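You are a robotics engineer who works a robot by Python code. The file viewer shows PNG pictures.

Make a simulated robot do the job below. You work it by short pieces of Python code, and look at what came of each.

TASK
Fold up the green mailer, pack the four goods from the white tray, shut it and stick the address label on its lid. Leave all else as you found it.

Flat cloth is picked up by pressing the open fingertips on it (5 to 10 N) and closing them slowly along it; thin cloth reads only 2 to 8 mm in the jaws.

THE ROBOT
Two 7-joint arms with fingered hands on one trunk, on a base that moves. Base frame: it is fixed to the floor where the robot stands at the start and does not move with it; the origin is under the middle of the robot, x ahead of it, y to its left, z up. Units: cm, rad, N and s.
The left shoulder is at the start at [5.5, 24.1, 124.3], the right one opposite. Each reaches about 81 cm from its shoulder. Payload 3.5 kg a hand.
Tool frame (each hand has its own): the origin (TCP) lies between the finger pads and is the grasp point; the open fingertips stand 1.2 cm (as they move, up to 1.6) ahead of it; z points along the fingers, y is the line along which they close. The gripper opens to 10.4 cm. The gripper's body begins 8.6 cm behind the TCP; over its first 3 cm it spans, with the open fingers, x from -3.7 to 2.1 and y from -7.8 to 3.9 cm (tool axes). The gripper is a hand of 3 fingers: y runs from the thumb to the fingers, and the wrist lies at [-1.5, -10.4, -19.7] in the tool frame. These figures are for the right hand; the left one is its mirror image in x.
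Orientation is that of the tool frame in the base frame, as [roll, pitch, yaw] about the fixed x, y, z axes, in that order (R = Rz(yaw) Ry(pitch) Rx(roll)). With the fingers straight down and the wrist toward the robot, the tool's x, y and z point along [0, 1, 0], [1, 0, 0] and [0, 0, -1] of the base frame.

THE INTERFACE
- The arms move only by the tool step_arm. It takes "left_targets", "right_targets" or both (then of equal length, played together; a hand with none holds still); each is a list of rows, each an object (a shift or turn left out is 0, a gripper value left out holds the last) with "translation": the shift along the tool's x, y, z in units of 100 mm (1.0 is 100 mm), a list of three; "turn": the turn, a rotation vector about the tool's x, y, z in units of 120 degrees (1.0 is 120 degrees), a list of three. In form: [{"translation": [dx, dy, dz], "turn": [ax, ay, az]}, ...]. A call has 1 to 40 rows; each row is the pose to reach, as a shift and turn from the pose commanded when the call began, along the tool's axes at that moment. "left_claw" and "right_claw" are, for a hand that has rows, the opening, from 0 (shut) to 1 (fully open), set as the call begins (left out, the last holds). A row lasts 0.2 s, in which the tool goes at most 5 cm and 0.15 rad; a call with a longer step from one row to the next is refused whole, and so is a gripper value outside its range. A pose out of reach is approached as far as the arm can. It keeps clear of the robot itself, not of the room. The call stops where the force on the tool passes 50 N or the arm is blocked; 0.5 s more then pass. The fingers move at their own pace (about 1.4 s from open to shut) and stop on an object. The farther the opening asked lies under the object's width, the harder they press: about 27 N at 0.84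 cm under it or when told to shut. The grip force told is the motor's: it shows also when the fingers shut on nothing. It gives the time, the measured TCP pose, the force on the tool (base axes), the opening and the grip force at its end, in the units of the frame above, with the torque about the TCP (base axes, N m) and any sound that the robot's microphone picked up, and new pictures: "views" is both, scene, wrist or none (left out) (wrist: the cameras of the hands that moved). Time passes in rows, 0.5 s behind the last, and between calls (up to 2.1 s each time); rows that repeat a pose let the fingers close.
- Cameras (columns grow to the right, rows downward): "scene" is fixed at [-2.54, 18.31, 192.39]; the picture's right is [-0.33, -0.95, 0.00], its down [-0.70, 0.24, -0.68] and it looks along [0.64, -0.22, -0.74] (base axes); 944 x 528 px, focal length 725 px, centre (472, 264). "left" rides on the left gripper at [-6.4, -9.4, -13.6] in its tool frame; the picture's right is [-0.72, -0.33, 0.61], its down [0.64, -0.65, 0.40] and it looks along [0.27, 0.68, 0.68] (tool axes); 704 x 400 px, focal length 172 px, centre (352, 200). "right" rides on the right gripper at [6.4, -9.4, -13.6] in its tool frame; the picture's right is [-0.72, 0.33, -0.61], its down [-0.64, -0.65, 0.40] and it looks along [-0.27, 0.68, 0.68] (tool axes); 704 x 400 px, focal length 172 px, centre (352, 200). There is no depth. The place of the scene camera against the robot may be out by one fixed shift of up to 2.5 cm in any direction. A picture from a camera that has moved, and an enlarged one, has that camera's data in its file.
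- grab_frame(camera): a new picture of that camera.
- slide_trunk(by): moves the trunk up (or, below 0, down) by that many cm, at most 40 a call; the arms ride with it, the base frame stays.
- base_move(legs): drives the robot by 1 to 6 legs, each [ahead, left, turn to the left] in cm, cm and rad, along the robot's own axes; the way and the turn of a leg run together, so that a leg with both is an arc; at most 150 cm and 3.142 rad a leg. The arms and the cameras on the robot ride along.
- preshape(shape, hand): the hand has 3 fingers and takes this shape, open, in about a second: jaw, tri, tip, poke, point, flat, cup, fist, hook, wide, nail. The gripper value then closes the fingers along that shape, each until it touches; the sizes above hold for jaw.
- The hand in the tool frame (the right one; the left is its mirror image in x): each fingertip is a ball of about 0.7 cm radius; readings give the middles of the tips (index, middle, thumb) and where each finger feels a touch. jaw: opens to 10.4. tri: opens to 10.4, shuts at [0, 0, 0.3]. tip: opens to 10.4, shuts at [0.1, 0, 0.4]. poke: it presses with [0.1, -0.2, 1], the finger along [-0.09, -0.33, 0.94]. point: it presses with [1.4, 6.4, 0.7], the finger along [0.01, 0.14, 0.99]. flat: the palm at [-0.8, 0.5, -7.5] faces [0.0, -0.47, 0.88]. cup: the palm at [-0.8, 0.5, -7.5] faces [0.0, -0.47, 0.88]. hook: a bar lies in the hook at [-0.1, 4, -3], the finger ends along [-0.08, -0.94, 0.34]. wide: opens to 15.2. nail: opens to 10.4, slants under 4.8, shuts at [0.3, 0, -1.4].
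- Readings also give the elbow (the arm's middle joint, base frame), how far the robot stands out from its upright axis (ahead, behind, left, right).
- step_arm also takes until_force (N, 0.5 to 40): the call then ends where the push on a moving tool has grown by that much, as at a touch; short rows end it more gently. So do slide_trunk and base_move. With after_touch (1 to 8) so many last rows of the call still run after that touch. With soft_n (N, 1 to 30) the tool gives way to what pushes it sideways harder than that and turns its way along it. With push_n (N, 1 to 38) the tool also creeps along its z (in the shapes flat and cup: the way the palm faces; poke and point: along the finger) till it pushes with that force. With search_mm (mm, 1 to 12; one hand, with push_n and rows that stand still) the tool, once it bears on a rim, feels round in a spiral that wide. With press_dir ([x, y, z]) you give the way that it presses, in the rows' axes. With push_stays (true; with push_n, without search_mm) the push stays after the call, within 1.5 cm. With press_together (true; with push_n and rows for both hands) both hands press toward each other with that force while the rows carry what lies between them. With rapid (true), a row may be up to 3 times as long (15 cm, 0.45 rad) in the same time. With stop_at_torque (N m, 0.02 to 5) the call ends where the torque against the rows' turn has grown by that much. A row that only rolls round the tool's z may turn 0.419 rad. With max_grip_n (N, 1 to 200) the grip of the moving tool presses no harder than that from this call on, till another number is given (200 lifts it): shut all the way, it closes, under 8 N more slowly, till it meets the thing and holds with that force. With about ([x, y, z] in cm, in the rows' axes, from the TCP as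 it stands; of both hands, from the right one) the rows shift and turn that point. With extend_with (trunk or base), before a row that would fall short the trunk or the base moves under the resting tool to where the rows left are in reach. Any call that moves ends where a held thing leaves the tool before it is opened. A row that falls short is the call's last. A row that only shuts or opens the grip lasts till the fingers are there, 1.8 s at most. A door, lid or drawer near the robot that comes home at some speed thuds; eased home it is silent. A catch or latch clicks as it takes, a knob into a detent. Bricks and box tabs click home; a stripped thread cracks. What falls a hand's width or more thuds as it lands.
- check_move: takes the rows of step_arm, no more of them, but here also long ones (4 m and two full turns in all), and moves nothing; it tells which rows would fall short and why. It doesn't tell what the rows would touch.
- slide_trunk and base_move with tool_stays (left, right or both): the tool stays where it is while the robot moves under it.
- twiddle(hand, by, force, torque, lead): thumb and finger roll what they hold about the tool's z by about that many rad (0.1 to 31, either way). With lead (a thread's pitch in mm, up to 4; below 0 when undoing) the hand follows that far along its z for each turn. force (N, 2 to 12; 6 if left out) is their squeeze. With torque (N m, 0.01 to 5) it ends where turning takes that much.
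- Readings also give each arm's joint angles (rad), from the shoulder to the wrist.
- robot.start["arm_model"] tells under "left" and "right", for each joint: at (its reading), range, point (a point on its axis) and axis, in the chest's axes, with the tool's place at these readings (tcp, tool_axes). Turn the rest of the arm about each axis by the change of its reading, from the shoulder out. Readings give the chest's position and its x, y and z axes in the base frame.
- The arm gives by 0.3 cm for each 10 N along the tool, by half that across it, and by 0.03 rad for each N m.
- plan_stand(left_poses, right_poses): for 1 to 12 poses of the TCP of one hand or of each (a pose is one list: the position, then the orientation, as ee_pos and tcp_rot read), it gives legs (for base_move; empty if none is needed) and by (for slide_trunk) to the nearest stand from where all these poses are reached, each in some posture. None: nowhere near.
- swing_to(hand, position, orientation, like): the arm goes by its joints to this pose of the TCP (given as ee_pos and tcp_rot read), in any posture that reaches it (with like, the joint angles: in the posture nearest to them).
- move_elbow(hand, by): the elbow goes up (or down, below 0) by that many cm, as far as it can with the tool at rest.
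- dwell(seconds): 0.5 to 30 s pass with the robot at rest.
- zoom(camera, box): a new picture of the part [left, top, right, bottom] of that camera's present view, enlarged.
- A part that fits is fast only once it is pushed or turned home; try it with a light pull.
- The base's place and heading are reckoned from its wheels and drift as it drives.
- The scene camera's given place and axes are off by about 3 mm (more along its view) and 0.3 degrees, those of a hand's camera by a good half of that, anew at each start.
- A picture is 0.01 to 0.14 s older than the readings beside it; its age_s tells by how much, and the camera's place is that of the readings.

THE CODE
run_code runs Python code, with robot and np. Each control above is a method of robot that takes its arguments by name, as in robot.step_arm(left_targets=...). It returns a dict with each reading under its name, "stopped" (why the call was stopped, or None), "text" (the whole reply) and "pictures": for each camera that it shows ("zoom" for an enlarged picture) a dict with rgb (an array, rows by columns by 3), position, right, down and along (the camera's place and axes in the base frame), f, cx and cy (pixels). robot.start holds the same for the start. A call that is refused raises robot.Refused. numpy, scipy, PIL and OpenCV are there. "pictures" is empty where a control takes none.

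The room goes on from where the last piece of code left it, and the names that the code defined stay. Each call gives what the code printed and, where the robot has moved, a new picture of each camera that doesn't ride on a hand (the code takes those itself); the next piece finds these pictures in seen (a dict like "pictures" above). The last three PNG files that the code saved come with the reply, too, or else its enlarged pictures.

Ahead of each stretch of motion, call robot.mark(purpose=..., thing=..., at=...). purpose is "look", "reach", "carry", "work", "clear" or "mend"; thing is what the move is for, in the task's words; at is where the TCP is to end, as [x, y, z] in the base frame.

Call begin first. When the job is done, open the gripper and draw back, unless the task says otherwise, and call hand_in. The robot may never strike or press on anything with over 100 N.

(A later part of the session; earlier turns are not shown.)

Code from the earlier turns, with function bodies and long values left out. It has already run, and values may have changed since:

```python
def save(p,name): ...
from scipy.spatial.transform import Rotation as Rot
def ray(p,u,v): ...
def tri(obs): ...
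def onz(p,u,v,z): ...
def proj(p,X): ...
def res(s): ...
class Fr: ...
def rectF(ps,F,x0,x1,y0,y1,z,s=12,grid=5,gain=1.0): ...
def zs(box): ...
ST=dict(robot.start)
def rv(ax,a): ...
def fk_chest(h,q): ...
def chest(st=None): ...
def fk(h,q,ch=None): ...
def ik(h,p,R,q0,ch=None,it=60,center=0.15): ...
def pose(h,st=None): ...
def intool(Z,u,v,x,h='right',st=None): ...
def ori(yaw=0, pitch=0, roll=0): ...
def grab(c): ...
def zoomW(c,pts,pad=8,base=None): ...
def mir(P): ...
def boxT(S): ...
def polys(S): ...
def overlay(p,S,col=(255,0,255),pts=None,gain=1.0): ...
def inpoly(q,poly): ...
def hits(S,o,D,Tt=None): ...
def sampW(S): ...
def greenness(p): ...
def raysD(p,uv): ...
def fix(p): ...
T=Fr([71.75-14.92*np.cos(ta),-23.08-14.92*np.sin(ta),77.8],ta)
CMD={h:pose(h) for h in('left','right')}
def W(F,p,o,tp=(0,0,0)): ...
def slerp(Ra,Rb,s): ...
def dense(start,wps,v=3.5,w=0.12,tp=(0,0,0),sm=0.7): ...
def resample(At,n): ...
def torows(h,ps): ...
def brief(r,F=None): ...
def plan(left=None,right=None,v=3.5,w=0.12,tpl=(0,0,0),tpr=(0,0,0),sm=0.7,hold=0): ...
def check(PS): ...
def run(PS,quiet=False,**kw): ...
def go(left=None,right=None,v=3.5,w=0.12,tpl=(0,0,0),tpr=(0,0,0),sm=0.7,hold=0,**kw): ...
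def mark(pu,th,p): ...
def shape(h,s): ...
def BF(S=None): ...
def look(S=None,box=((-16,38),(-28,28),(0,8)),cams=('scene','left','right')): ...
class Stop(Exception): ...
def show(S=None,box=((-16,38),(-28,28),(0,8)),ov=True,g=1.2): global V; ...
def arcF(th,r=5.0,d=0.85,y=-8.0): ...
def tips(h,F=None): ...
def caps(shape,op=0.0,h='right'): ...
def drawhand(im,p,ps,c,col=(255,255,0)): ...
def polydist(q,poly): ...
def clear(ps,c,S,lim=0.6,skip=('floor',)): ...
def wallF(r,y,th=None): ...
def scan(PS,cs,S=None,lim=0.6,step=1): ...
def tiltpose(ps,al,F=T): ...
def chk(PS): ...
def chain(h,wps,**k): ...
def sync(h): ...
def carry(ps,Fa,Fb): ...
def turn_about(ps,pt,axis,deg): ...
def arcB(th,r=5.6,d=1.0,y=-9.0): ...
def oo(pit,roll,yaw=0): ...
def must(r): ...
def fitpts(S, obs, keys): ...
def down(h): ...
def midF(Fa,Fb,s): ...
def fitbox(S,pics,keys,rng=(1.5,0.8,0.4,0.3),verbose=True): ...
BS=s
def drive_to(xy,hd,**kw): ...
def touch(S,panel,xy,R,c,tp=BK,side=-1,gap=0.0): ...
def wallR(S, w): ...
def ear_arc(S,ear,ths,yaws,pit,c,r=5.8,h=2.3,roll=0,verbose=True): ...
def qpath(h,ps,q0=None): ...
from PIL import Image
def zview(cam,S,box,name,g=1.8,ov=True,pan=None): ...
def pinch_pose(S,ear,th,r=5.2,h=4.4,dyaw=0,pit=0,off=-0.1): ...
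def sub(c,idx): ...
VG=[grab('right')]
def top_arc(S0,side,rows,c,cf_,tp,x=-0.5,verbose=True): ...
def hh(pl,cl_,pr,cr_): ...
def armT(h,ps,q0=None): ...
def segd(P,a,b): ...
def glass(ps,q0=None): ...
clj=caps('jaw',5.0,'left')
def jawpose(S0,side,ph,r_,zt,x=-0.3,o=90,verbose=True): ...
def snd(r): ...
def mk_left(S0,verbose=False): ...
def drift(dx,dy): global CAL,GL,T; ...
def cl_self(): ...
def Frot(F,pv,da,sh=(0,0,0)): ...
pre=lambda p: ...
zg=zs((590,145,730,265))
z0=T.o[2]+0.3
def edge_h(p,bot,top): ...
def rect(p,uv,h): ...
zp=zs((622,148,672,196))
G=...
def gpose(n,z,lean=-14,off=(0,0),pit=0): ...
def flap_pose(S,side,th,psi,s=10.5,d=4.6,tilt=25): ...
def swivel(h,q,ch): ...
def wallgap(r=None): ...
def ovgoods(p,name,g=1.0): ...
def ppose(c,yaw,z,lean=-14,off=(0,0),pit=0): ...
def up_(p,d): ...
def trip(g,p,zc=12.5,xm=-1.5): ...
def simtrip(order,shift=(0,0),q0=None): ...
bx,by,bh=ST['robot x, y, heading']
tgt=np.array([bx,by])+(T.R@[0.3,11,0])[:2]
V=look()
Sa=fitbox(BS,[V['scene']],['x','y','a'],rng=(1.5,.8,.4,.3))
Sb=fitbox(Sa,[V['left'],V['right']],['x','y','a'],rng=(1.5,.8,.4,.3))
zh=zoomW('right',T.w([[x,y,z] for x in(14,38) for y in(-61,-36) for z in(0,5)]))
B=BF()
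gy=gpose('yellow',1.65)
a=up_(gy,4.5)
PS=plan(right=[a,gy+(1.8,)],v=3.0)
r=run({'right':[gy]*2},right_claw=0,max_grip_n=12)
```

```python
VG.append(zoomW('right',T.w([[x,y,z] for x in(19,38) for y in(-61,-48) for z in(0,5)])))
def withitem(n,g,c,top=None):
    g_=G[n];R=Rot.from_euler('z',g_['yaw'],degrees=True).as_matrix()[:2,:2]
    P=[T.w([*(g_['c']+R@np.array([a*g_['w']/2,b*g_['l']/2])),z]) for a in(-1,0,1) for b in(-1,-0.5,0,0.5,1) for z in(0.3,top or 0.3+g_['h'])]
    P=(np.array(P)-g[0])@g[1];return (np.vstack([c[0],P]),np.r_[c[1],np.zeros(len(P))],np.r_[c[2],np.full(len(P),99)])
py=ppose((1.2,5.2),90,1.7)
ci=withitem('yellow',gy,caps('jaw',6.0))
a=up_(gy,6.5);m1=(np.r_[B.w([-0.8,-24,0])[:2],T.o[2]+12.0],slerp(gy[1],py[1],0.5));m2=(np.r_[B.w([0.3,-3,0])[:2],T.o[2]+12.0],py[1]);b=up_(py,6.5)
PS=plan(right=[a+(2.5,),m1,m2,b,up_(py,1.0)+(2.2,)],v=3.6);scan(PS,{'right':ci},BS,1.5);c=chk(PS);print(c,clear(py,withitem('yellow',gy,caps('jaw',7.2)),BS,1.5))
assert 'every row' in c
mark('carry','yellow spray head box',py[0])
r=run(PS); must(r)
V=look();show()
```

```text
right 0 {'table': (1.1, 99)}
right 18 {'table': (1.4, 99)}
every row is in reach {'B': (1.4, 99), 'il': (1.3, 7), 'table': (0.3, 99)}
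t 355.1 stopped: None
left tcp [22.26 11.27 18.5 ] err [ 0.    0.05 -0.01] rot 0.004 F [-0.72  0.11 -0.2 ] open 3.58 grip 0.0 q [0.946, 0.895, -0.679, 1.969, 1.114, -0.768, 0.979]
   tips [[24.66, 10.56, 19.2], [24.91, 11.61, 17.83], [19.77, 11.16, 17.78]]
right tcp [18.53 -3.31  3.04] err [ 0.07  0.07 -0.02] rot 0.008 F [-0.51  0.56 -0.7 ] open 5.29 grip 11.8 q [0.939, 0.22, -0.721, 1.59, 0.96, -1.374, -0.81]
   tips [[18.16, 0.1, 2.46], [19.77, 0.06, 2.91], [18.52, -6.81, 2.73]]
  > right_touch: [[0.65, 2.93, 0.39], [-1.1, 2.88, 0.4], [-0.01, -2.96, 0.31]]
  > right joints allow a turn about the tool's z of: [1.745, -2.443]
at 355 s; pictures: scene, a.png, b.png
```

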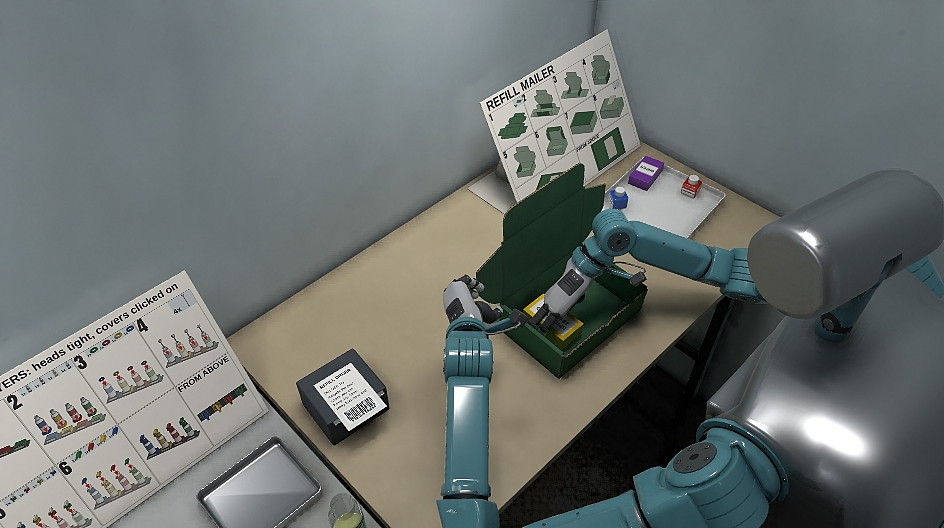

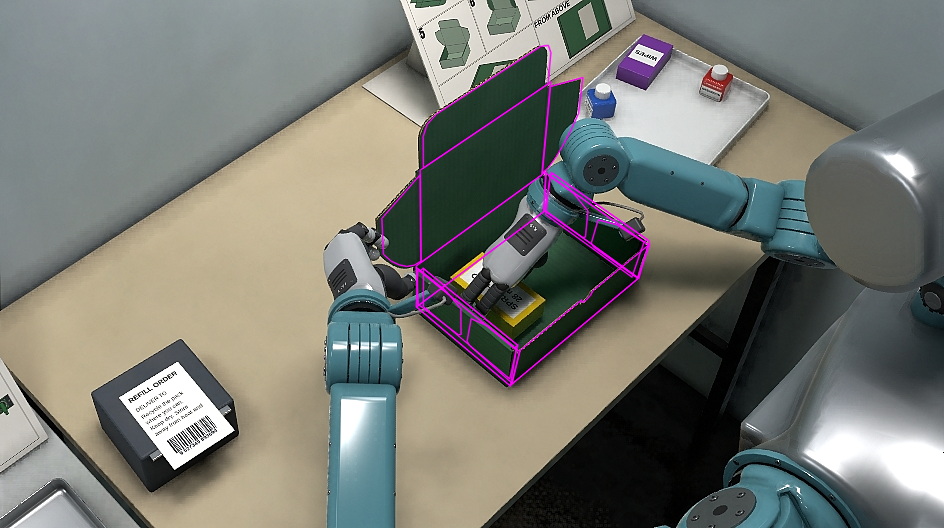

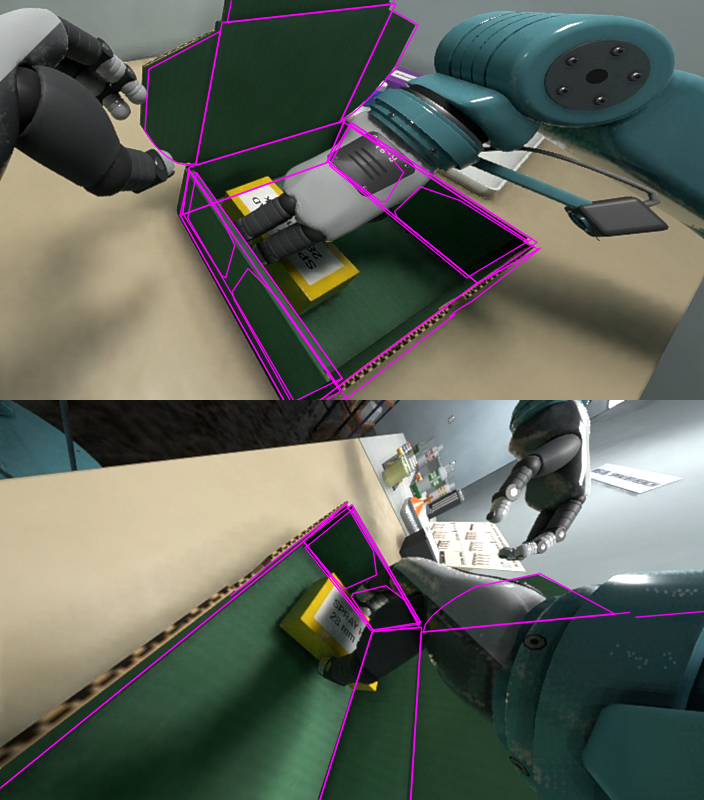

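```python
def setdown(p,extra=0.5,f=2.5):
    g=CMD['right'];n=max(3,int(np.ceil((g[0][2]-p[0][2]+extra)/0.3)))
    r=run({'right':[(g[0]+(p[0]-[0,0,extra]-g[0])*k/n,p[1]) for k in range(1,n+1)]},until_force=f,quiet=True)
    print('set down:',(r['stopped'] or '')[:40],T.l(pose('right')[0]).round(2),'planned z',T.l(p[0])[2].round(2),r['right_wrist_force'],snd(r));return r
mark('carry','yellow spray head box',py[0])
setdown(py,0.4)
mark('clear','yellow spray head box',CMD['right'][0]+[0,0,9])
g=CMD['right'];r=run({'right':[g]},right_claw=7.2/10.4,quiet=True); must(r)
gp0=gpose('purple',3.4,off=(-0.65,2.2),lean=-8);gp=gpose('purple',1.6,off=(-1.45,2.2),lean=-8);hp=up_(gp0,2.5)
m=(np.r_[B.w([0,-20,0])[:2],T.o[2]+11.5],slerp(g[1],hp[1],0.5));m2=(np.r_[T.w([27,-44,0])[:2],T.o[2]+10],slerp(g[1],hp[1],0.9))
PS=plan(right=[up_(g,3)+(2.0,),up_(g,8.3),m,m2,hp],v=3.7,w=0.13);scan(PS,{'right':caps('jaw',7.2)},BS,1.2);c=chk(PS);print(c,chk(chain('right',[m,hp,gp0,gp])))
assert 'every row' in c
r=run({'right':PS['right'][:4]},quiet=True); must(r)
mark('reach','purple wipes box',gp[0])
r=run({'right':PS['right'][4:]},right_claw=6.6/10.4); must(r); print(wallgap())
zh=zoomW('right',T.w([[x,y,z] for x in(28,39) for y in(-60,-47) for z in(0,3)]))
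ovgoods(zh,'a.png');ovgoods(zs((600,140,720,230)),'b.png')
```

```text
set down: stopped in row 5 (right hand): the force [18.47 -3.43  1.74] planned z 2.06 [-0.5, 0.9, 0.5] []
right 0 {'table': (1.0, 7)}
every row is in reach every row is in reach
t 363.2 stopped: None
left tcp [22.26 11.26 18.51] err [-0.    0.04  0.  ] rot 0.004 F [-0.99  0.23 -0.2 ] open 3.58 grip 0.2 q [0.946, 0.895, -0.677, 1.969, 1.114, -0.768, 0.979]
   tips [[24.66, 10.55, 19.21], [24.91, 11.6, 17.84], [19.76, 11.15, 17.79]]
right tcp [ 32.2  -52.14   6.37] err [-0.04 -0.06  0.09] rot 0.008 F [0.12 0.5  1.  ] open 6.5 grip 0.1 q [1.213, 0.632, -0.262, 0.764, 0.794, -1.148, -0.609]
   tips [[35.98, -50.64, 5.95], [36.38, -52.33, 6.11], [28.21, -53.18, 6.09]]
  > right joints allow a turn about the tool's z of: [1.571, -0.175]
('elbow T', [-4.2, -43.3, 22.8], 'gap to wall', np.float64(9.4))
at 363 s; pictures: scene, a.png, b.png
```

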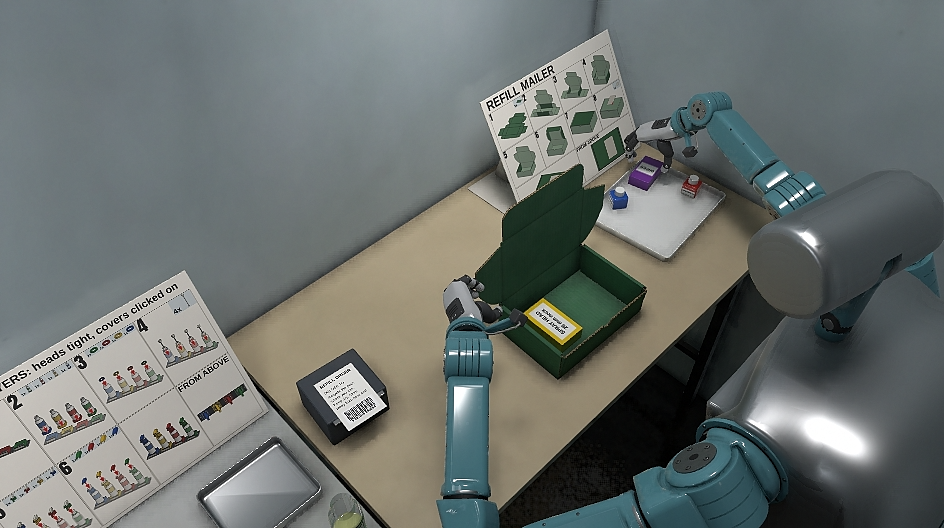

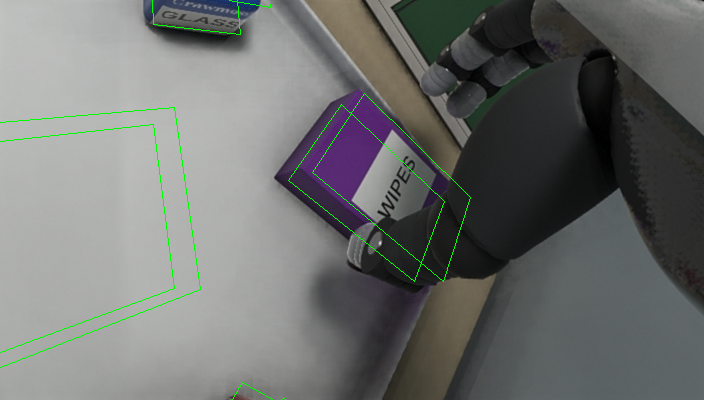

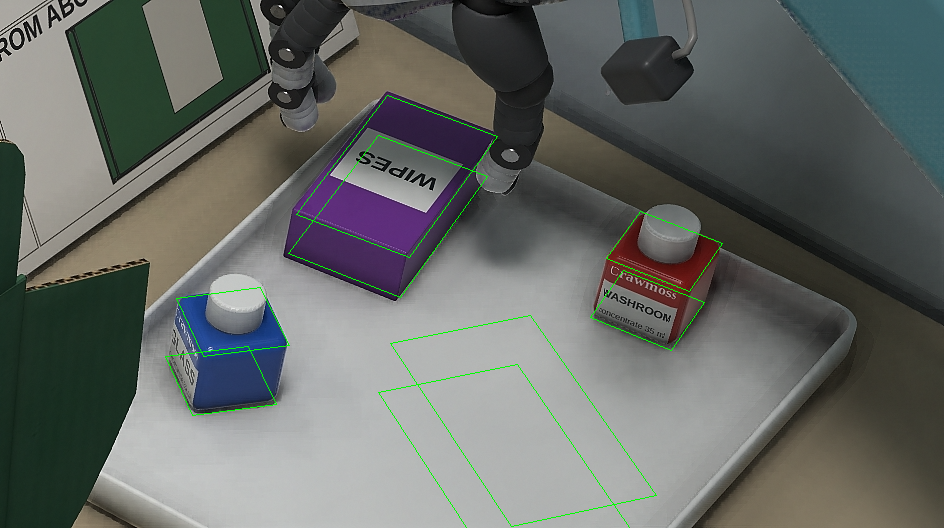

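```python
print([T.l(onz(zh,*p,T.o[2]+z)).round(2).tolist() for p,z in[((358,88),2.4),((298,165),2.4),((275,177),0.3),((442,180),2.4),((305,15),2.0),((385,100),2.0)]])
G['purple']['c']=np.array([33.25,-54.15])
gp0=gpose('purple',3.35,off=(-0.65,2.2),lean=-8);gp=gpose('purple',1.65,off=(-1.4,2.2),lean=-8)
mark('reach','purple wipes box',gp[0])
r=go(right=[gp0,gp+(0.7,)],v=1.5,sm=0.4,until_force=6,quiet=True); print(r['stopped'],tips('right',T),r['right_wrist_force'],r.get('right_touch'))
must(r)
r=run({'right':[gp]*2},right_claw=0,max_grip_n=14); must(r)
ovgoods(zoomW('right',T.w([[x,y,z] for x in(28,39) for y in(-60,-47) for z in(0,3)])),'a.png');z2=zs((600,140,720,230));ovgoods(z2,'b.png')
```

```text
[[34.74, -48.89, 2.4], [29.8, -49.74, 2.4], [29.7, -49.89, 0.3], [35.88, -55.83, 2.4], [34.97, -44.51, 2.0], [36.12, -50.39, 2.0]]
None [[ 35.11 -50.66   1.84]
 [ 35.51 -52.36   2.  ]
 [ 27.35 -53.21   1.98]] [1.0, -0.4, 0.7] None
t 366.9 stopped: None
left tcp [22.26 11.26 18.51] err [-0.    0.04  0.  ] rot 0.004 F [ 0.02 -0.67  0.8 ] open 3.58 grip 0.0 q [0.946, 0.895, -0.677, 1.969, 1.114, -0.768, 0.979]
   tips [[24.66, 10.55, 19.21], [24.91, 11.6, 17.84], [19.76, 11.15, 17.79]]
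right tcp [ 31.34 -52.16   2.27] err [0.08 0.03 0.24] rot 0.009 F [0.61 0.38 0.1 ] open 4.37 grip 14.0 q [1.124, 0.627, -0.243, 0.766, 0.813, -1.073, -0.635]
   tips [[34.02, -50.95, 1.87], [34.53, -52.58, 1.96], [28.5, -52.9, 1.99]]
  > left_mean force: [0.17, -0.32, -0.01]
  > right_mean force: [-0.03, 0.16, 0.16]
  > right_touch: [[0.63, 2.41, 0.41], [-1.07, 2.48, 0.35], [0.03, -2.51, 0.38]]
  > right joints allow a turn about the tool's z of: [1.571, -0.175]
at 367 s; pictures: scene, a.png, b.png
```

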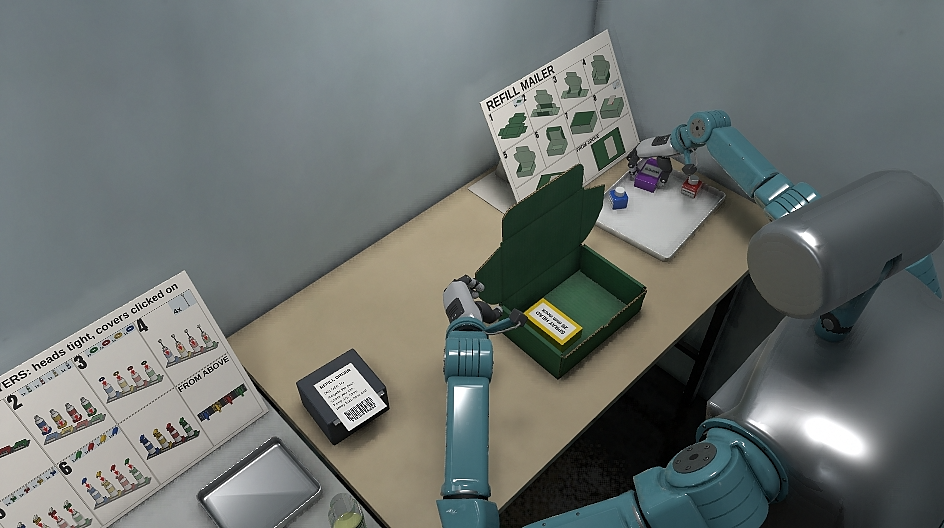

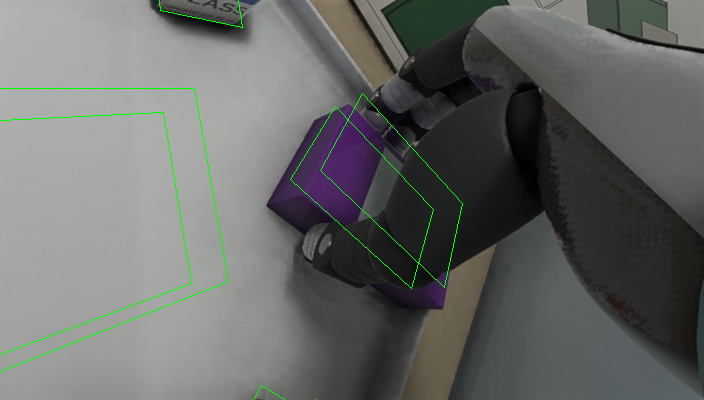

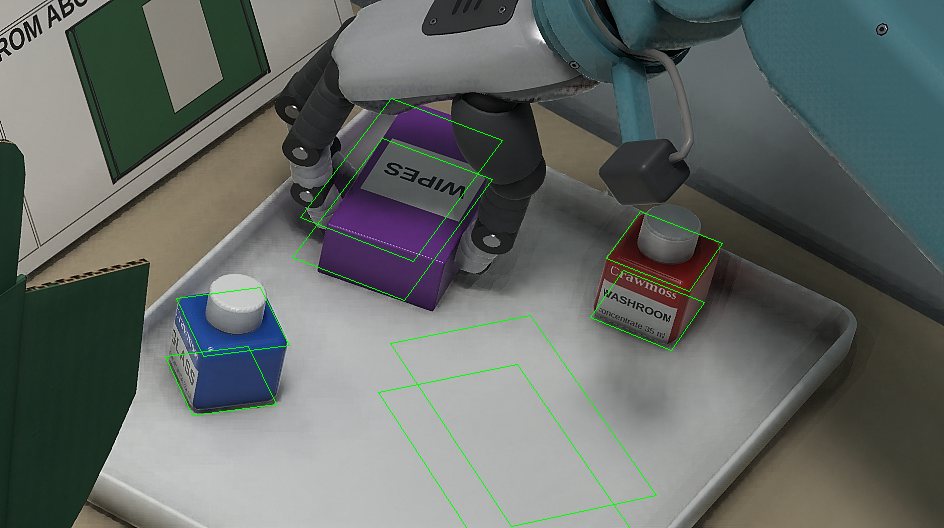

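```python
print(rect(z2,[(446,262),(324,225),(413,104),(520,143)],2.1))
pr_=pose('right');R2=Rot.from_euler('z',13,degrees=True).as_matrix()[:2,:2]
G['purple'].update(c=G['purple']['c']+R2@[-1.33,0],yaw=14.5)
S=fitbox(BS,[look(cams=('scene',))['scene']],['x','y','a'],rng=(.8,.4,.3));BS.update(x=S['x']-0.1,y=S['y']-0.15,a=S['a']-0.1);B=BF()
pp=ppose((1.3,-6.3),89,1.7,off=(0,2.2),lean=-8)
ci=withitem('purple',gp,caps('jaw',4.9))
a=up_(gp,6.5);m0=(np.r_[T.w([24,-43,0])[:2],T.o[2]+11.5],slerp(gp[1],pp[1],0.3));m1=(np.r_[B.w([-2.2,-23,0])[:2],T.o[2]+12.3],slerp(gp[1],pp[1],0.7));m2=(np.r_[B.w([-1.4,-9,0])[:2],T.o[2]+12.0],pp[1]);b=up_(pp,7.0)
PS=plan(right=[up_(gp,2)+(1.2,),a+(2.5,),m0,m1,m2,b,up_(pp,1.0)+(2.2,)],v=3.2);scan(PS,{'right':ci},BS,1.5);c=chk(PS);print(c,clear(pp,withitem('purple',gp,caps('jaw',6.0)),BS,1.5))
assert 'every row' in c
mark('carry','purple wipes box',pp[0])
r=run(PS); must(r)
show()
```

```text
(array([ 32.39, -54.62]), np.float64(4.86), np.float64(16.6), np.float64(8.79), np.float64(-75.4))
{'x': 77.05, 'y': -29.54, 'a': 22.93} n [350] med 0.057
right 0 {'table': (0.7, 99)}
right 18 {'sr': (1.1, 12), 'ir': (1.1, 12)}
right 19 {'eFr': (0.7, 12), 'or': (1.0, 11), 'sr': (0.4, 11), 'ir': (0.4, 11)}
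right 20 {'eFr': (0.3, 11), 'or': (1.0, 11), 'sr': (0.7, 10), 'ir': (0.4, 11)}
right 21 {'eFr': (0.3, 11), 'eBr': (1.5, 11), 'or': (1.0, 11), 'sr': (0.7, 10), 'ir': (0.4, 11), 'table': (1.3, 99)}
every row is in reach {'eFr': (-0.1, 11), 'eBr': (1.2, 11), 'or': (0.6, 11), 'sr': (0.7, 10), 'ir': (-0.0, 11), 'table': (0.3, 99)}
t 371.6 stopped: None
left tcp [22.26 11.26 18.51] err [-0.    0.04  0.  ] rot 0.004 F [-0.32  0.26 -0.2 ] open 3.58 grip 0.1 q [0.948, 0.895, -0.677, 1.97, 1.114, -0.77, 0.981]
   tips [[24.66, 10.55, 19.21], [24.91, 11.6, 17.84], [19.76, 11.15, 17.79]]
right tcp [ 16.08 -14.22   3.16] err [ 0.08 -0.05  0.08] rot 0.005 F [-0.1   0.26 -0.8 ] open 4.29 grip 14.0 q [0.838, 0.447, -0.545, 1.717, 1.154, -1.496, -0.883]
   tips [[15.72, -11.46, 2.65], [17.31, -11.4, 2.93], [15.94, -17.31, 2.9]]
  > right_touch: [[0.56, 2.38, 0.37], [-1.13, 2.41, 0.4], [0.01, -2.58, 0.28]]
  > right joints allow a turn about the tool's z of: [2.269, -2.618]
at 372 s; pictures: scene, a.png, b.png
```

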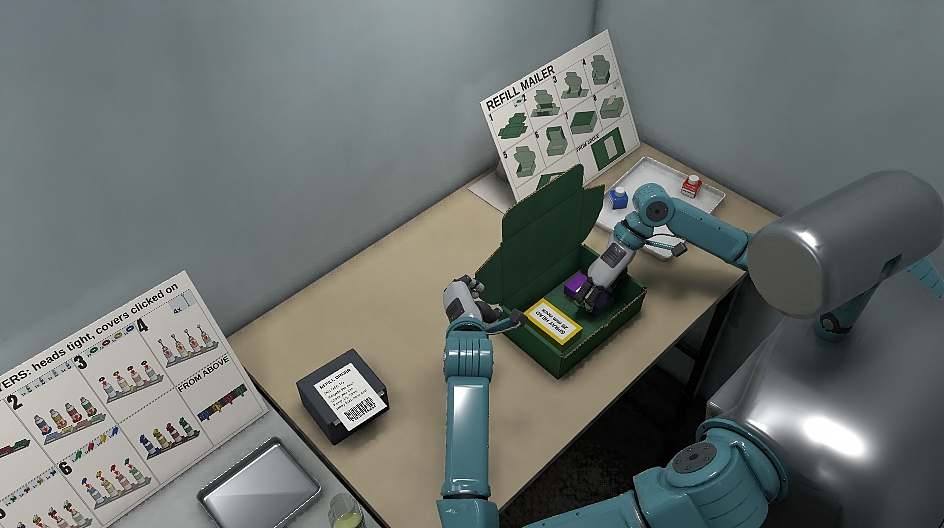

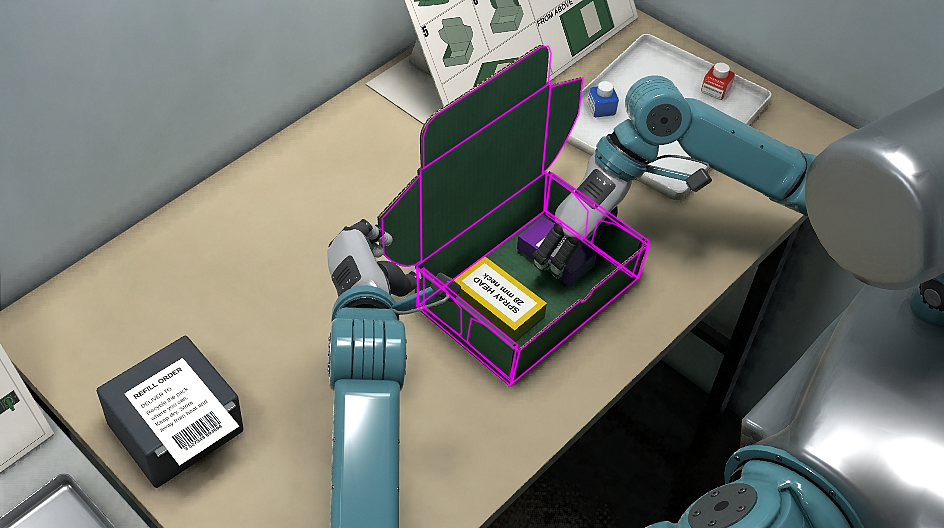

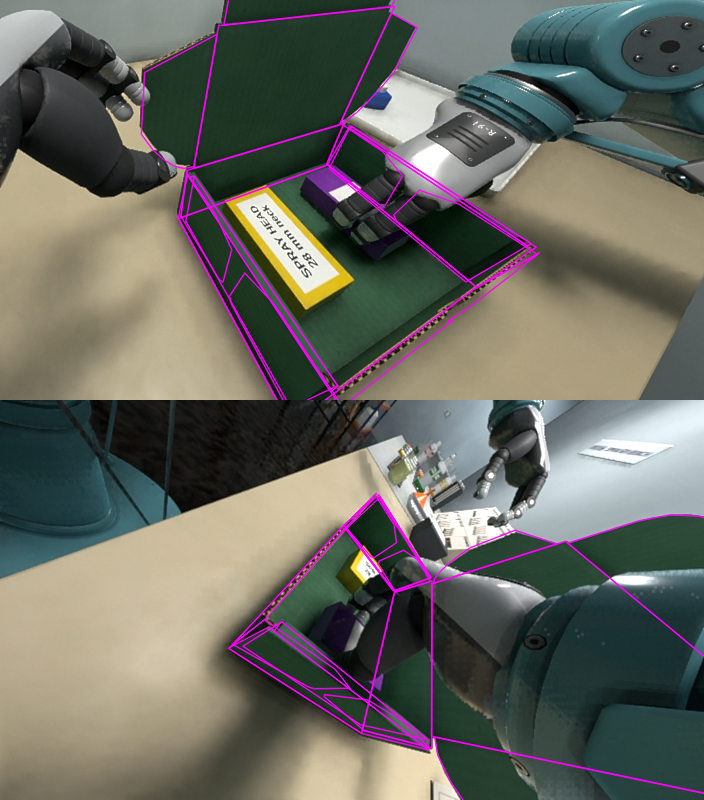

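```python
pp2=(pp[0]+B.R@[0,0.45,0],pp[1])
mark('carry','purple wipes box',pp2[0])
setdown(pp2,0.25)
mark('clear','purple wipes box',CMD['right'][0]+[0,0,9])
g=CMD['right'];r=run({'right':[g]},right_claw=5.7/10.4,quiet=True); must(r)
G['blue'].update(yaw=56.5,c=np.array([31.8,-41.25]));gb=gpose('blue',2.45,lean=-10);hb_=up_(gb,5.5)
m=(np.r_[B.w([-1.5,-20,0])[:2],T.o[2]+11.8],slerp(g[1],hb_[1],0.4));m2=(np.r_[T.w([25,-38,0])[:2],T.o[2]+10.5],slerp(g[1],hb_[1],0.9))
PS=plan(right=[up_(g,2.5)+(2.0,),(g[0]+B.R@[0,0.6,8.8],g[1]),m,m2,hb_],v=3.5,w=0.13);scan(PS,{'right':caps('jaw',5.7)},BS,1.0);c=chk(PS);print(c,chk(chain('right',[m,hb_,gb])))
assert 'every row' in c
r=run({'right':PS['right'][:4]},quiet=True); must(r)
mark('reach','blue bottle',gb[0])
r=run({'right':PS['right'][4:]},right_claw=4.9/10.4); must(r); print(wallgap())
zh=zoomW('right',T.w([[x,y,z] for x in(28,36) for y in(-45,-37) for z in(0,5)]))
ovgoods(zh,'a.png');zh2=zoomW('right',T.w([[x,y,z] for x in(19,27) for y in(-61,-53) for z in(0,5)]));ovgoods(zh2,'b.png')
```

```text
set down: stopped in row 5 (right hand): the force [ 16.05 -13.83   2.22] planned z 2.08 [-0.2, 0.3, 0.9] []
right 0 {'eFr': (0.4, 11), 'ir': (0.4, 11)}
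right 1 {'eFr': (0.4, 11), 'sr': (0.7, 11), 'ir': (0.5, 11)}
every row is in reach every row is in reach
t 378.3 stopped: None
left tcp [22.26 11.25 18.51] err [-0.01  0.04  0.  ] rot 0.004 F [ 0.31 -0.03  0.6 ] open 3.58 grip 0.0 q [0.948, 0.895, -0.677, 1.972, 1.114, -0.771, 0.981]
   tips [[24.66, 10.54, 19.21], [24.9, 11.6, 17.84], [19.76, 11.14, 17.79]]
right tcp [ 31.5  -41.33   8.47] err [-0.1  -0.09  0.14] rot 0.005 F [ 0.84 -0.82 -0.1 ] open 4.78 grip 0.0 q [1.292, 0.571, -0.354, 0.763, 1.129, -1.414, -1.234]
   tips [[32.83, -38.42, 7.91], [34.13, -39.31, 8.26], [29.79, -44.03, 8.17]]
  > right joints allow a turn about the tool's z of: [2.793, -0.175]
('elbow T', [-2.4, -41.7, 24.1], 'gap to wall', np.float64(12.8))
at 378 s; pictures: scene, a.png, b.png
```

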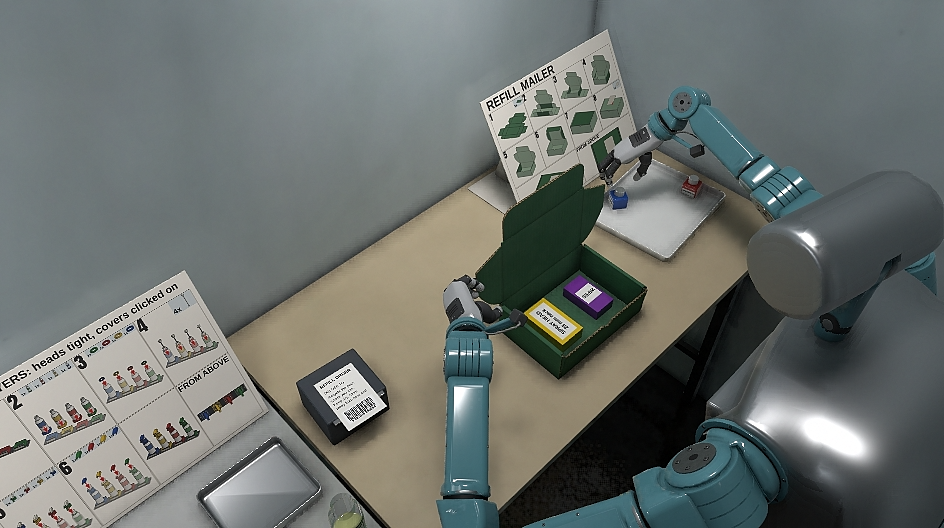

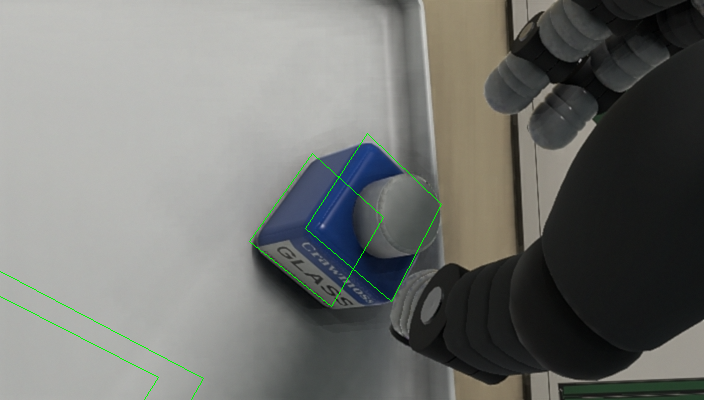

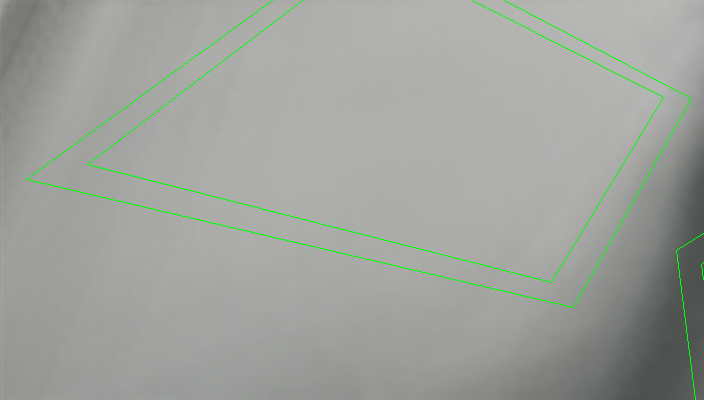

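```python
mark('reach','blue bottle',gb[0])
r=go(right=[(gb[0]-[0,0,0.15],gb[1])],v=1.8,quiet=True); must(r); print(tips('right',T),r['right_wrist_force'])
r=run({'right':[CMD['right']]*2},right_claw=0,max_grip_n=12); must(r)
V=look(cams=('scene','left'));S=fitbox(BS,[V['scene'],V['left']],['x','y','a'],rng=(.8,.4,.3));BS.update(S);B=BF()
sc=zoomW('scene',B.w([[x,y,z] for x in(-9,9) for y in(-13,13) for z in(0,8)]))
im=rectF([sc],B,-9,9,-13,13,2.6,30,True,1.5) if False else None
def topview(p,z,name,x=(-10,10),y=(-14,14),s=30,g=1.4,F=None):
    import cv2
    F=F or B
    xs=np.arange(x[1],x[0],-1/s);ys=np.arange(y[1],y[0],-1/s);X,Y=np.meshgrid(xs,ys,indexing='ij')
    uv=proj(p,F.w(np.c_[X.ravel(),Y.ravel(),np.full(X.size,z)]))[:,:2].reshape(*X.shape,2).astype('float32')
    im=np.ascontiguousarray(np.clip(cv2.remap(p['rgb'],uv[...,0],uv[...,1],cv2.INTER_LINEAR)*g,0,255).astype('uint8'))
    for v in range(int(np.ceil(x[0]/2))*2,int(x[1])+1,2):
        r_=int((x[1]-v)*s);cv2.line(im,(0,r_),(14,r_),(255,0,255),1);cv2.putText(im,str(v),(16,r_+4),0,0.4,(255,0,255))
        for w_ in range(int(np.ceil(y[0]/2))*2,int(y[1])+1,2): cv2.circle(im,(int((y[1]-w_)*s),r_),1,(255,0,255),-1)
    for v in range(int(np.ceil(y[0]/2))*2,int(y[1])+1,2):
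        c_=int((y[1]-v)*s);cv2.line(im,(c_,0),(c_,14),(255,0,255),1);cv2.putText(im,str(v),(c_-8,28),0,0.4,(255,0,255))
    Image.fromarray(im).save(name)
topview(sc,2.55,'a.png')
```

```text
[[ 32.99 -38.29   2.34]
 [ 34.29 -39.18   2.69]
 [ 29.95 -43.9    2.58]] [-0.6, 0.7, -0.1]
t 381.2 stopped: None
left tcp [22.26 11.26 18.51] err [-0.    0.04  0.  ] rot 0.004 F [0.16 0.59 0.5 ] open 3.58 grip 0.0 q [0.948, 0.895, -0.677, 1.972, 1.114, -0.771, 0.981]
   tips [[24.66, 10.55, 19.21], [24.91, 11.6, 17.84], [19.76, 11.15, 17.79]]
right tcp [ 31.65 -41.21   2.91] err [0.05 0.03 0.23] rot 0.005 F [ 0.27 -0.12  0.1 ] open 3.09 grip 11.3 q [1.244, 0.529, -0.344, 0.641, 1.131, -1.304, -1.349]
   tips [[32.55, -39.05, 2.39], [33.85, -39.9, 2.7], [30.37, -43.25, 2.61]]
  > left_mean force: [0.02, -0.03, -0.15]
  > right_mean force: [0.11, -0.09, 0.05]
  > right_touch: [[0.53, 1.78, 0.37], [-1.08, 1.77, 0.45], [0.02, -1.87, 0.36]]
  > right joints allow a turn about the tool's z of: [2.793, 0.0]
{'x': 77.11, 'y': -29.68, 'a': 23.08} n [358, 206] med 0.077
at 381 s; pictures: scene, a.png
```

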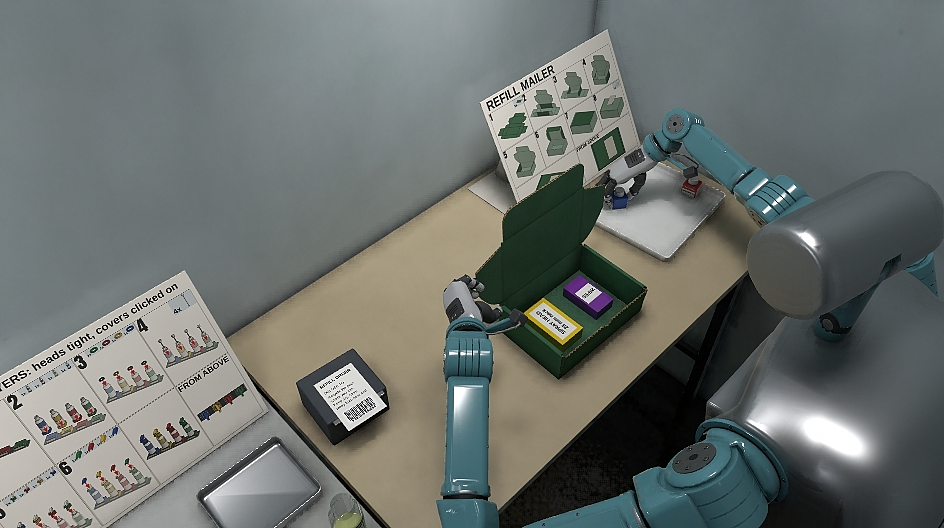

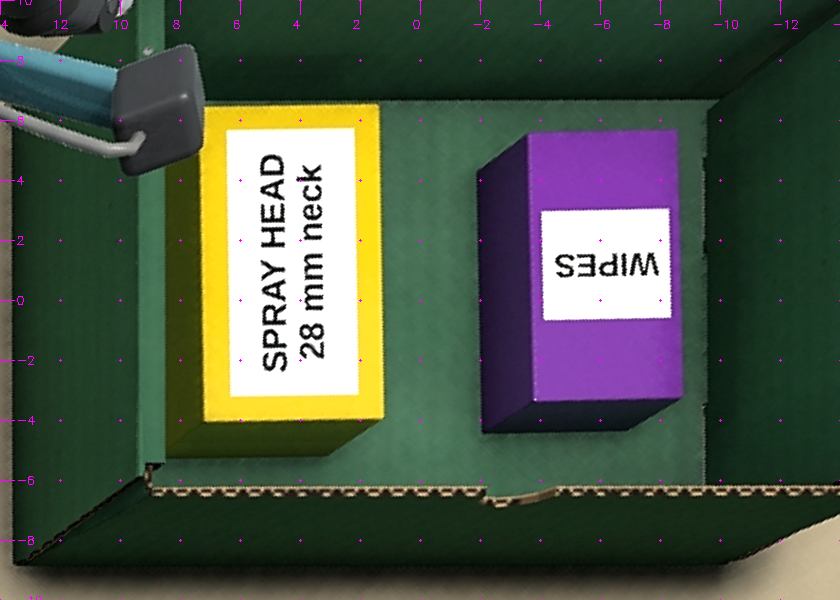

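```python
gb=CMD['right']
pb=ppose((3.5,-1.2),0,2.4,lean=-10)
ci=withitem('blue',gb,caps('jaw',3.6))
a=up_(gb,5.5);m0=(np.r_[T.w([22,-34,0])[:2],T.o[2]+12],slerp(gb[1],pb[1],0.3));m1=(np.r_[B.w([0.5,-15,0])[:2],T.o[2]+12.5],slerp(gb[1],pb[1],0.65));m2=(np.r_[B.w([2.6,-4,0])[:2],T.o[2]+12.0],pb[1]);b=up_(pb,6.0)
PS=plan(right=[up_(gb,2)+(1.5,),a+(2.5,),m0,m1,m2,b,up_(pb,1.3)+(2.0,)],v=3.4);scan(PS,{'right':ci},BS,1.2);c=chk(PS);print(c,clear(pb,withitem('blue',gb,caps('jaw',4.6)),BS,1.5),min(hh(pose('left'),clj,p,ci) for p in PS['right']))
assert 'every row' in c
mark('carry','blue bottle',pb[0])
r=run(PS); must(r)
sc=zoomW('scene',B.w([[x,y,z] for x in(-9,9) for y in(-13,13) for z in(0,8)]));Image.fromarray(np.clip(sc['rgb']*1.4,0,255).astype('uint8')).save('a.png')
zview('right',BS,((-6,8),(-9,8),(0,5)),'b.png',ov=False,g=2);zview('left',BS,((-6,8),(-9,8),(0,5)),'c.png',ov=False,g=2)
```

```text
right 0 {'table': (0.7, 99)}
right 15 {'lid': (1.1, 6)}
right 16 {'lid': (1.0, 6)}
right 17 {'B': (0.9, 6), 'lid': (0.9, 6)}
right 18 {'B': (0.8, 6), 'lid': (0.9, 8)}
every row is in reach {'B': (0.5, 6), 'lid': (1.0, 8), 'table': (0.4, 99)} 11.2
t 385.4 stopped: None
left tcp [22.26 11.27 18.51] err [0.   0.05 0.  ] rot 0.004 F [0.12 1.48 0.1 ] open 3.58 grip 0.0 q [0.948, 0.895, -0.677, 1.972, 1.114, -0.771, 0.981]
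   tips [[24.66, 10.56, 19.21], [24.91, 11.61, 17.84], [19.77, 11.16, 17.79]]
right tcp [20.68 -8.89  4.09] err [-0.08  0.14  0.01] rot 0.011 F [ 0.49  0.11 -0.4 ] open 3.14 grip 11.5 q [1.079, 0.218, -1.031, 1.696, 0.23, -1.747, 0.923]
   tips [[22.88, -8.37, 3.59], [22.96, -10.04, 3.87], [18.26, -8.91, 3.8]]
  > right_touch: [[0.6, 1.82, 0.33], [-1.07, 1.82, 0.51], [-0.04, -1.81, 0.29]]
  > right joints allow a turn about the tool's z of: [0.524, -2.269]
at 385 s; pictures: scene, a.png, b.png, c.png
```

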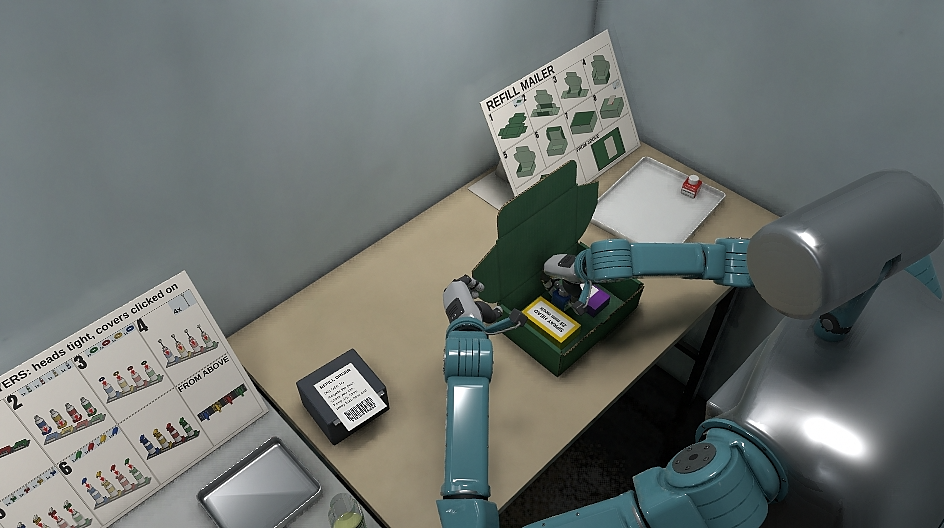

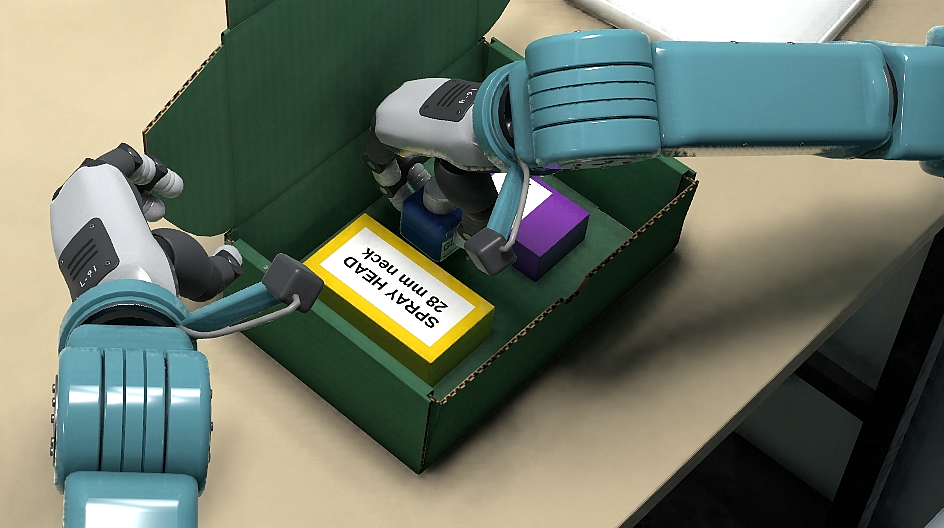

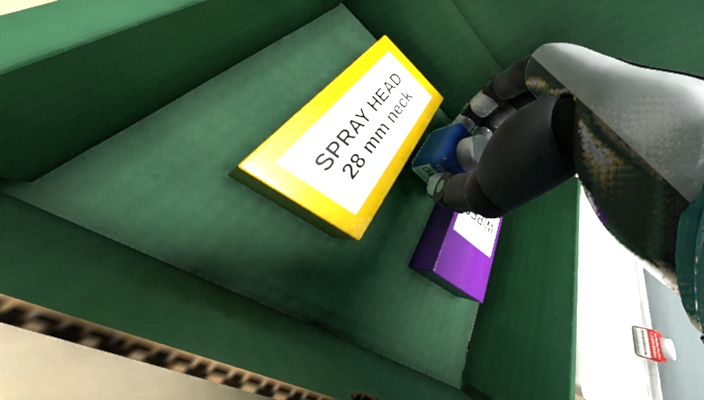

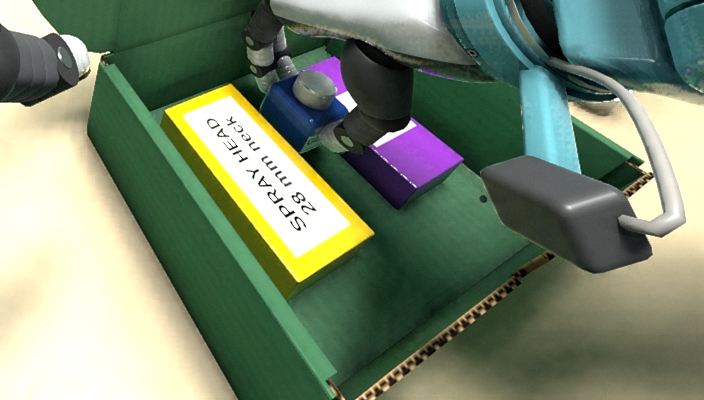

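```python
V=look();S=fitbox(BS,[V['scene'],V['left']],['x','y','a','B','lid'],rng=(1.5,.8,.4,.3));print(B.l(BF(S).o));show(S)
print(tips('right',BF(S)))
```

```text
{'x': 77.86, 'y': -29.33, 'a': 24.19, 'B': 85.69, 'lid': -0.76} n [276, 196] med 0.087
[0.83 0.04 0.  ]
[[ 4.67 -0.45  3.59]
 [ 4.75 -2.12  3.87]
 [ 0.05 -1.01  3.8 ]]
at 385 s; pictures: a.png, b.png
```

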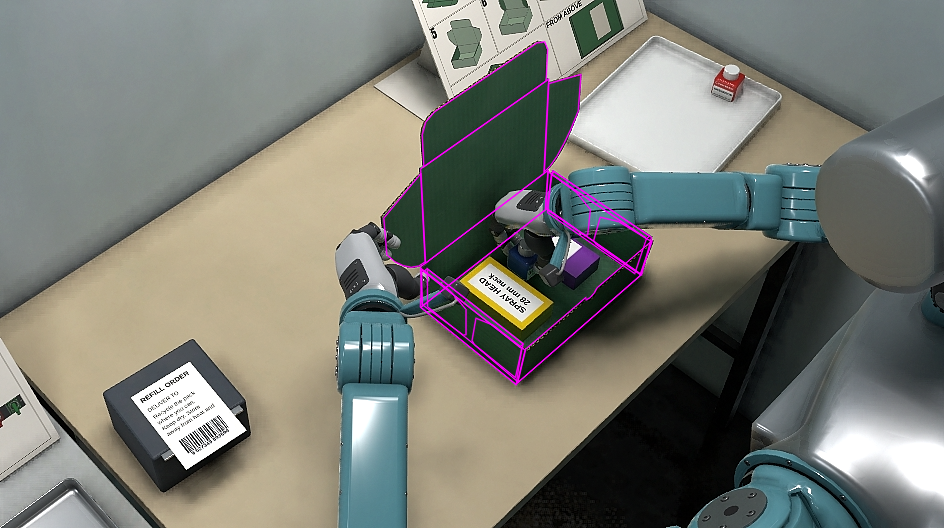

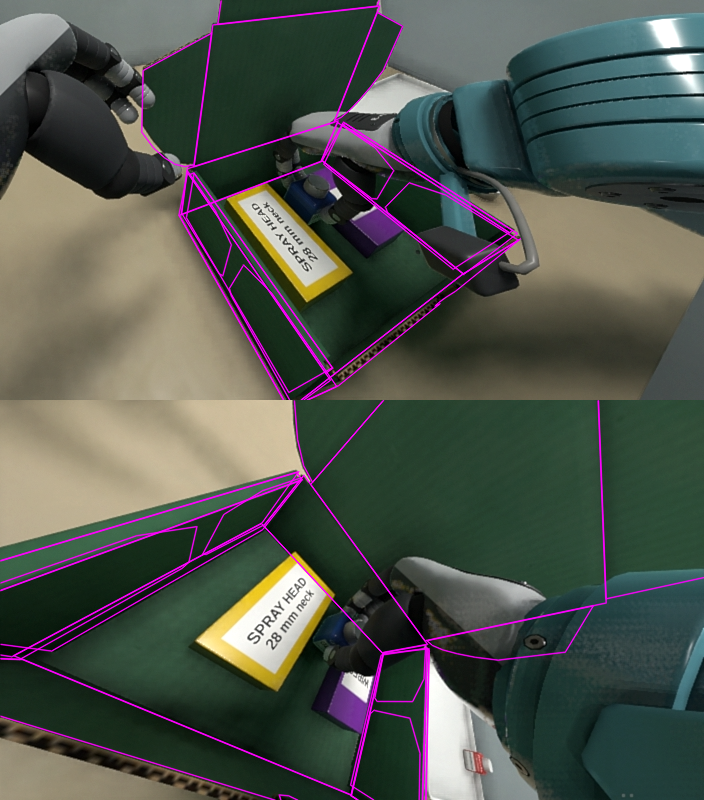

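```python
BS.update(S);B=BF()
_caps=caps
def caps(shape,op=0.0,h='right'):
    P,Rr,I=_caps(shape,op,h)
    if shape=='jaw':
        P=P.copy();d=1.2*(1-op/14)
        for k,w in((6,np.linspace(0,1,6)),(8,np.linspace(0,1,6)),(7,np.array([1,1,1,.9,.55,0])),(9,np.array([1,1,1,.9,.55,0]))): P[I==k,1]+=d*w
    return P,Rr,I
cr=caps('jaw',0);cl=caps('jaw',0,'left')
pb=ppose((-3.25,-1.15),0,2.5,lean=-10)
print(clear(pb,withitem('blue',gb,caps('jaw',4.4)),BS,1.5))
mark('carry','blue bottle',pb[0])
PS=plan(right=[up_(pb,0.9)],v=2.0);c=chk(PS);print(c);assert 'every row' in c
r=run(PS,quiet=True); must(r)
setdown(pb,0.4)
mark('clear','blue bottle',CMD['right'][0]+[0,0,9])
g=CMD['right'];r=run({'right':[g]},right_claw=4.4/10.4,quiet=True); must(r)
G['red'].update(c=np.array([22.5,-56.85]));gr=gpose('red',2.55,lean=-18);hr=up_(gr,5.3)
m=(np.r_[B.w([-1.5,-15,0])[:2],T.o[2]+12],slerp(g[1],hr[1],0.4));m2=(np.r_[T.w([21,-48,0])[:2],T.o[2]+10.5],slerp(g[1],hr[1],0.9))
PS=plan(right=[up_(g,3)+(2.0,),(g[0]+B.R@[0.6,0,8.0],g[1]),m,m2,hr],v=3.6,w=0.13);scan(PS,{'right':caps('jaw',4.4)},BS,1.0);c=chk(PS);print(c,chk(chain('right',[m,hr,gr])))
assert 'every row' in c
q=np.array(ST['right_joint angles']);ey=[]
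for ps in PS['right']+[gr]:
    q=ik('right',*ps,q,center=0.02)[0];ey.append(T.l(fk('right',q)[2][3])[1])
print(np.round(ey,0)); assert min(ey)>-57
r=run({'right':PS['right'][:4]},quiet=True); must(r)
mark('reach','red bottle',gr[0])
r=run({'right':PS['right'][4:]},right_claw=5.0/10.4); must(r); print(wallgap())
zh2=zoomW('right',T.w([[x,y,z] for x in(19,27) for y in(-61,-53) for z in(0,5)]));ovgoods(zh2,'a.png')
```

```text
{'F': (0.2, 11), 'table': (0.5, 99)}
every row is in reach
set down: stopped in row 5 (right hand): the force [14.81 -8.91  2.75] planned z 2.88 [-0.1, 0.6, 0.7] []
right 0 {'F': (0.2, 11)}
right 1 {'F': (0.3, 11)}
every row is in reach every row is in reach
[-32. -33. -33. -35. -39. -42. -45. -48. -50. -51. -52. -53. -54. -54. -54. -55. -54. -54. -54.]
t 394.5 stopped: None
left tcp [22.26 11.26 18.66] err [-0.    0.04  0.15] rot 0.004 F [-0.22 -0.01  1.2 ] open 3.58 grip 0.1 q [0.948, 0.897, -0.677, 1.972, 1.114, -0.771, 0.981]
   tips [[24.66, 10.55, 19.36], [24.91, 11.6, 17.99], [19.76, 11.15, 17.94]]
right tcp [ 22.33 -56.61   8.06] err [-0.02  0.04 -0.14] rot 0.008 F [ 0.07 -0.8   0.6 ] open 4.85 grip 0.0 q [0.869, 1.168, -0.532, 1.431, 1.049, -1.002, -0.208]
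   tips [[25.44, -55.49, 7.5], [25.75, -57.13, 8.12], [19.1, -57.33, 7.8]]
  > right joints allow a turn about the tool's z of: [2.618, -1.047]
('elbow T', [-16.8, -53.3, 25.0], 'gap to wall', np.float64(5.8))
at 395 s; pictures: scene, a.png
```

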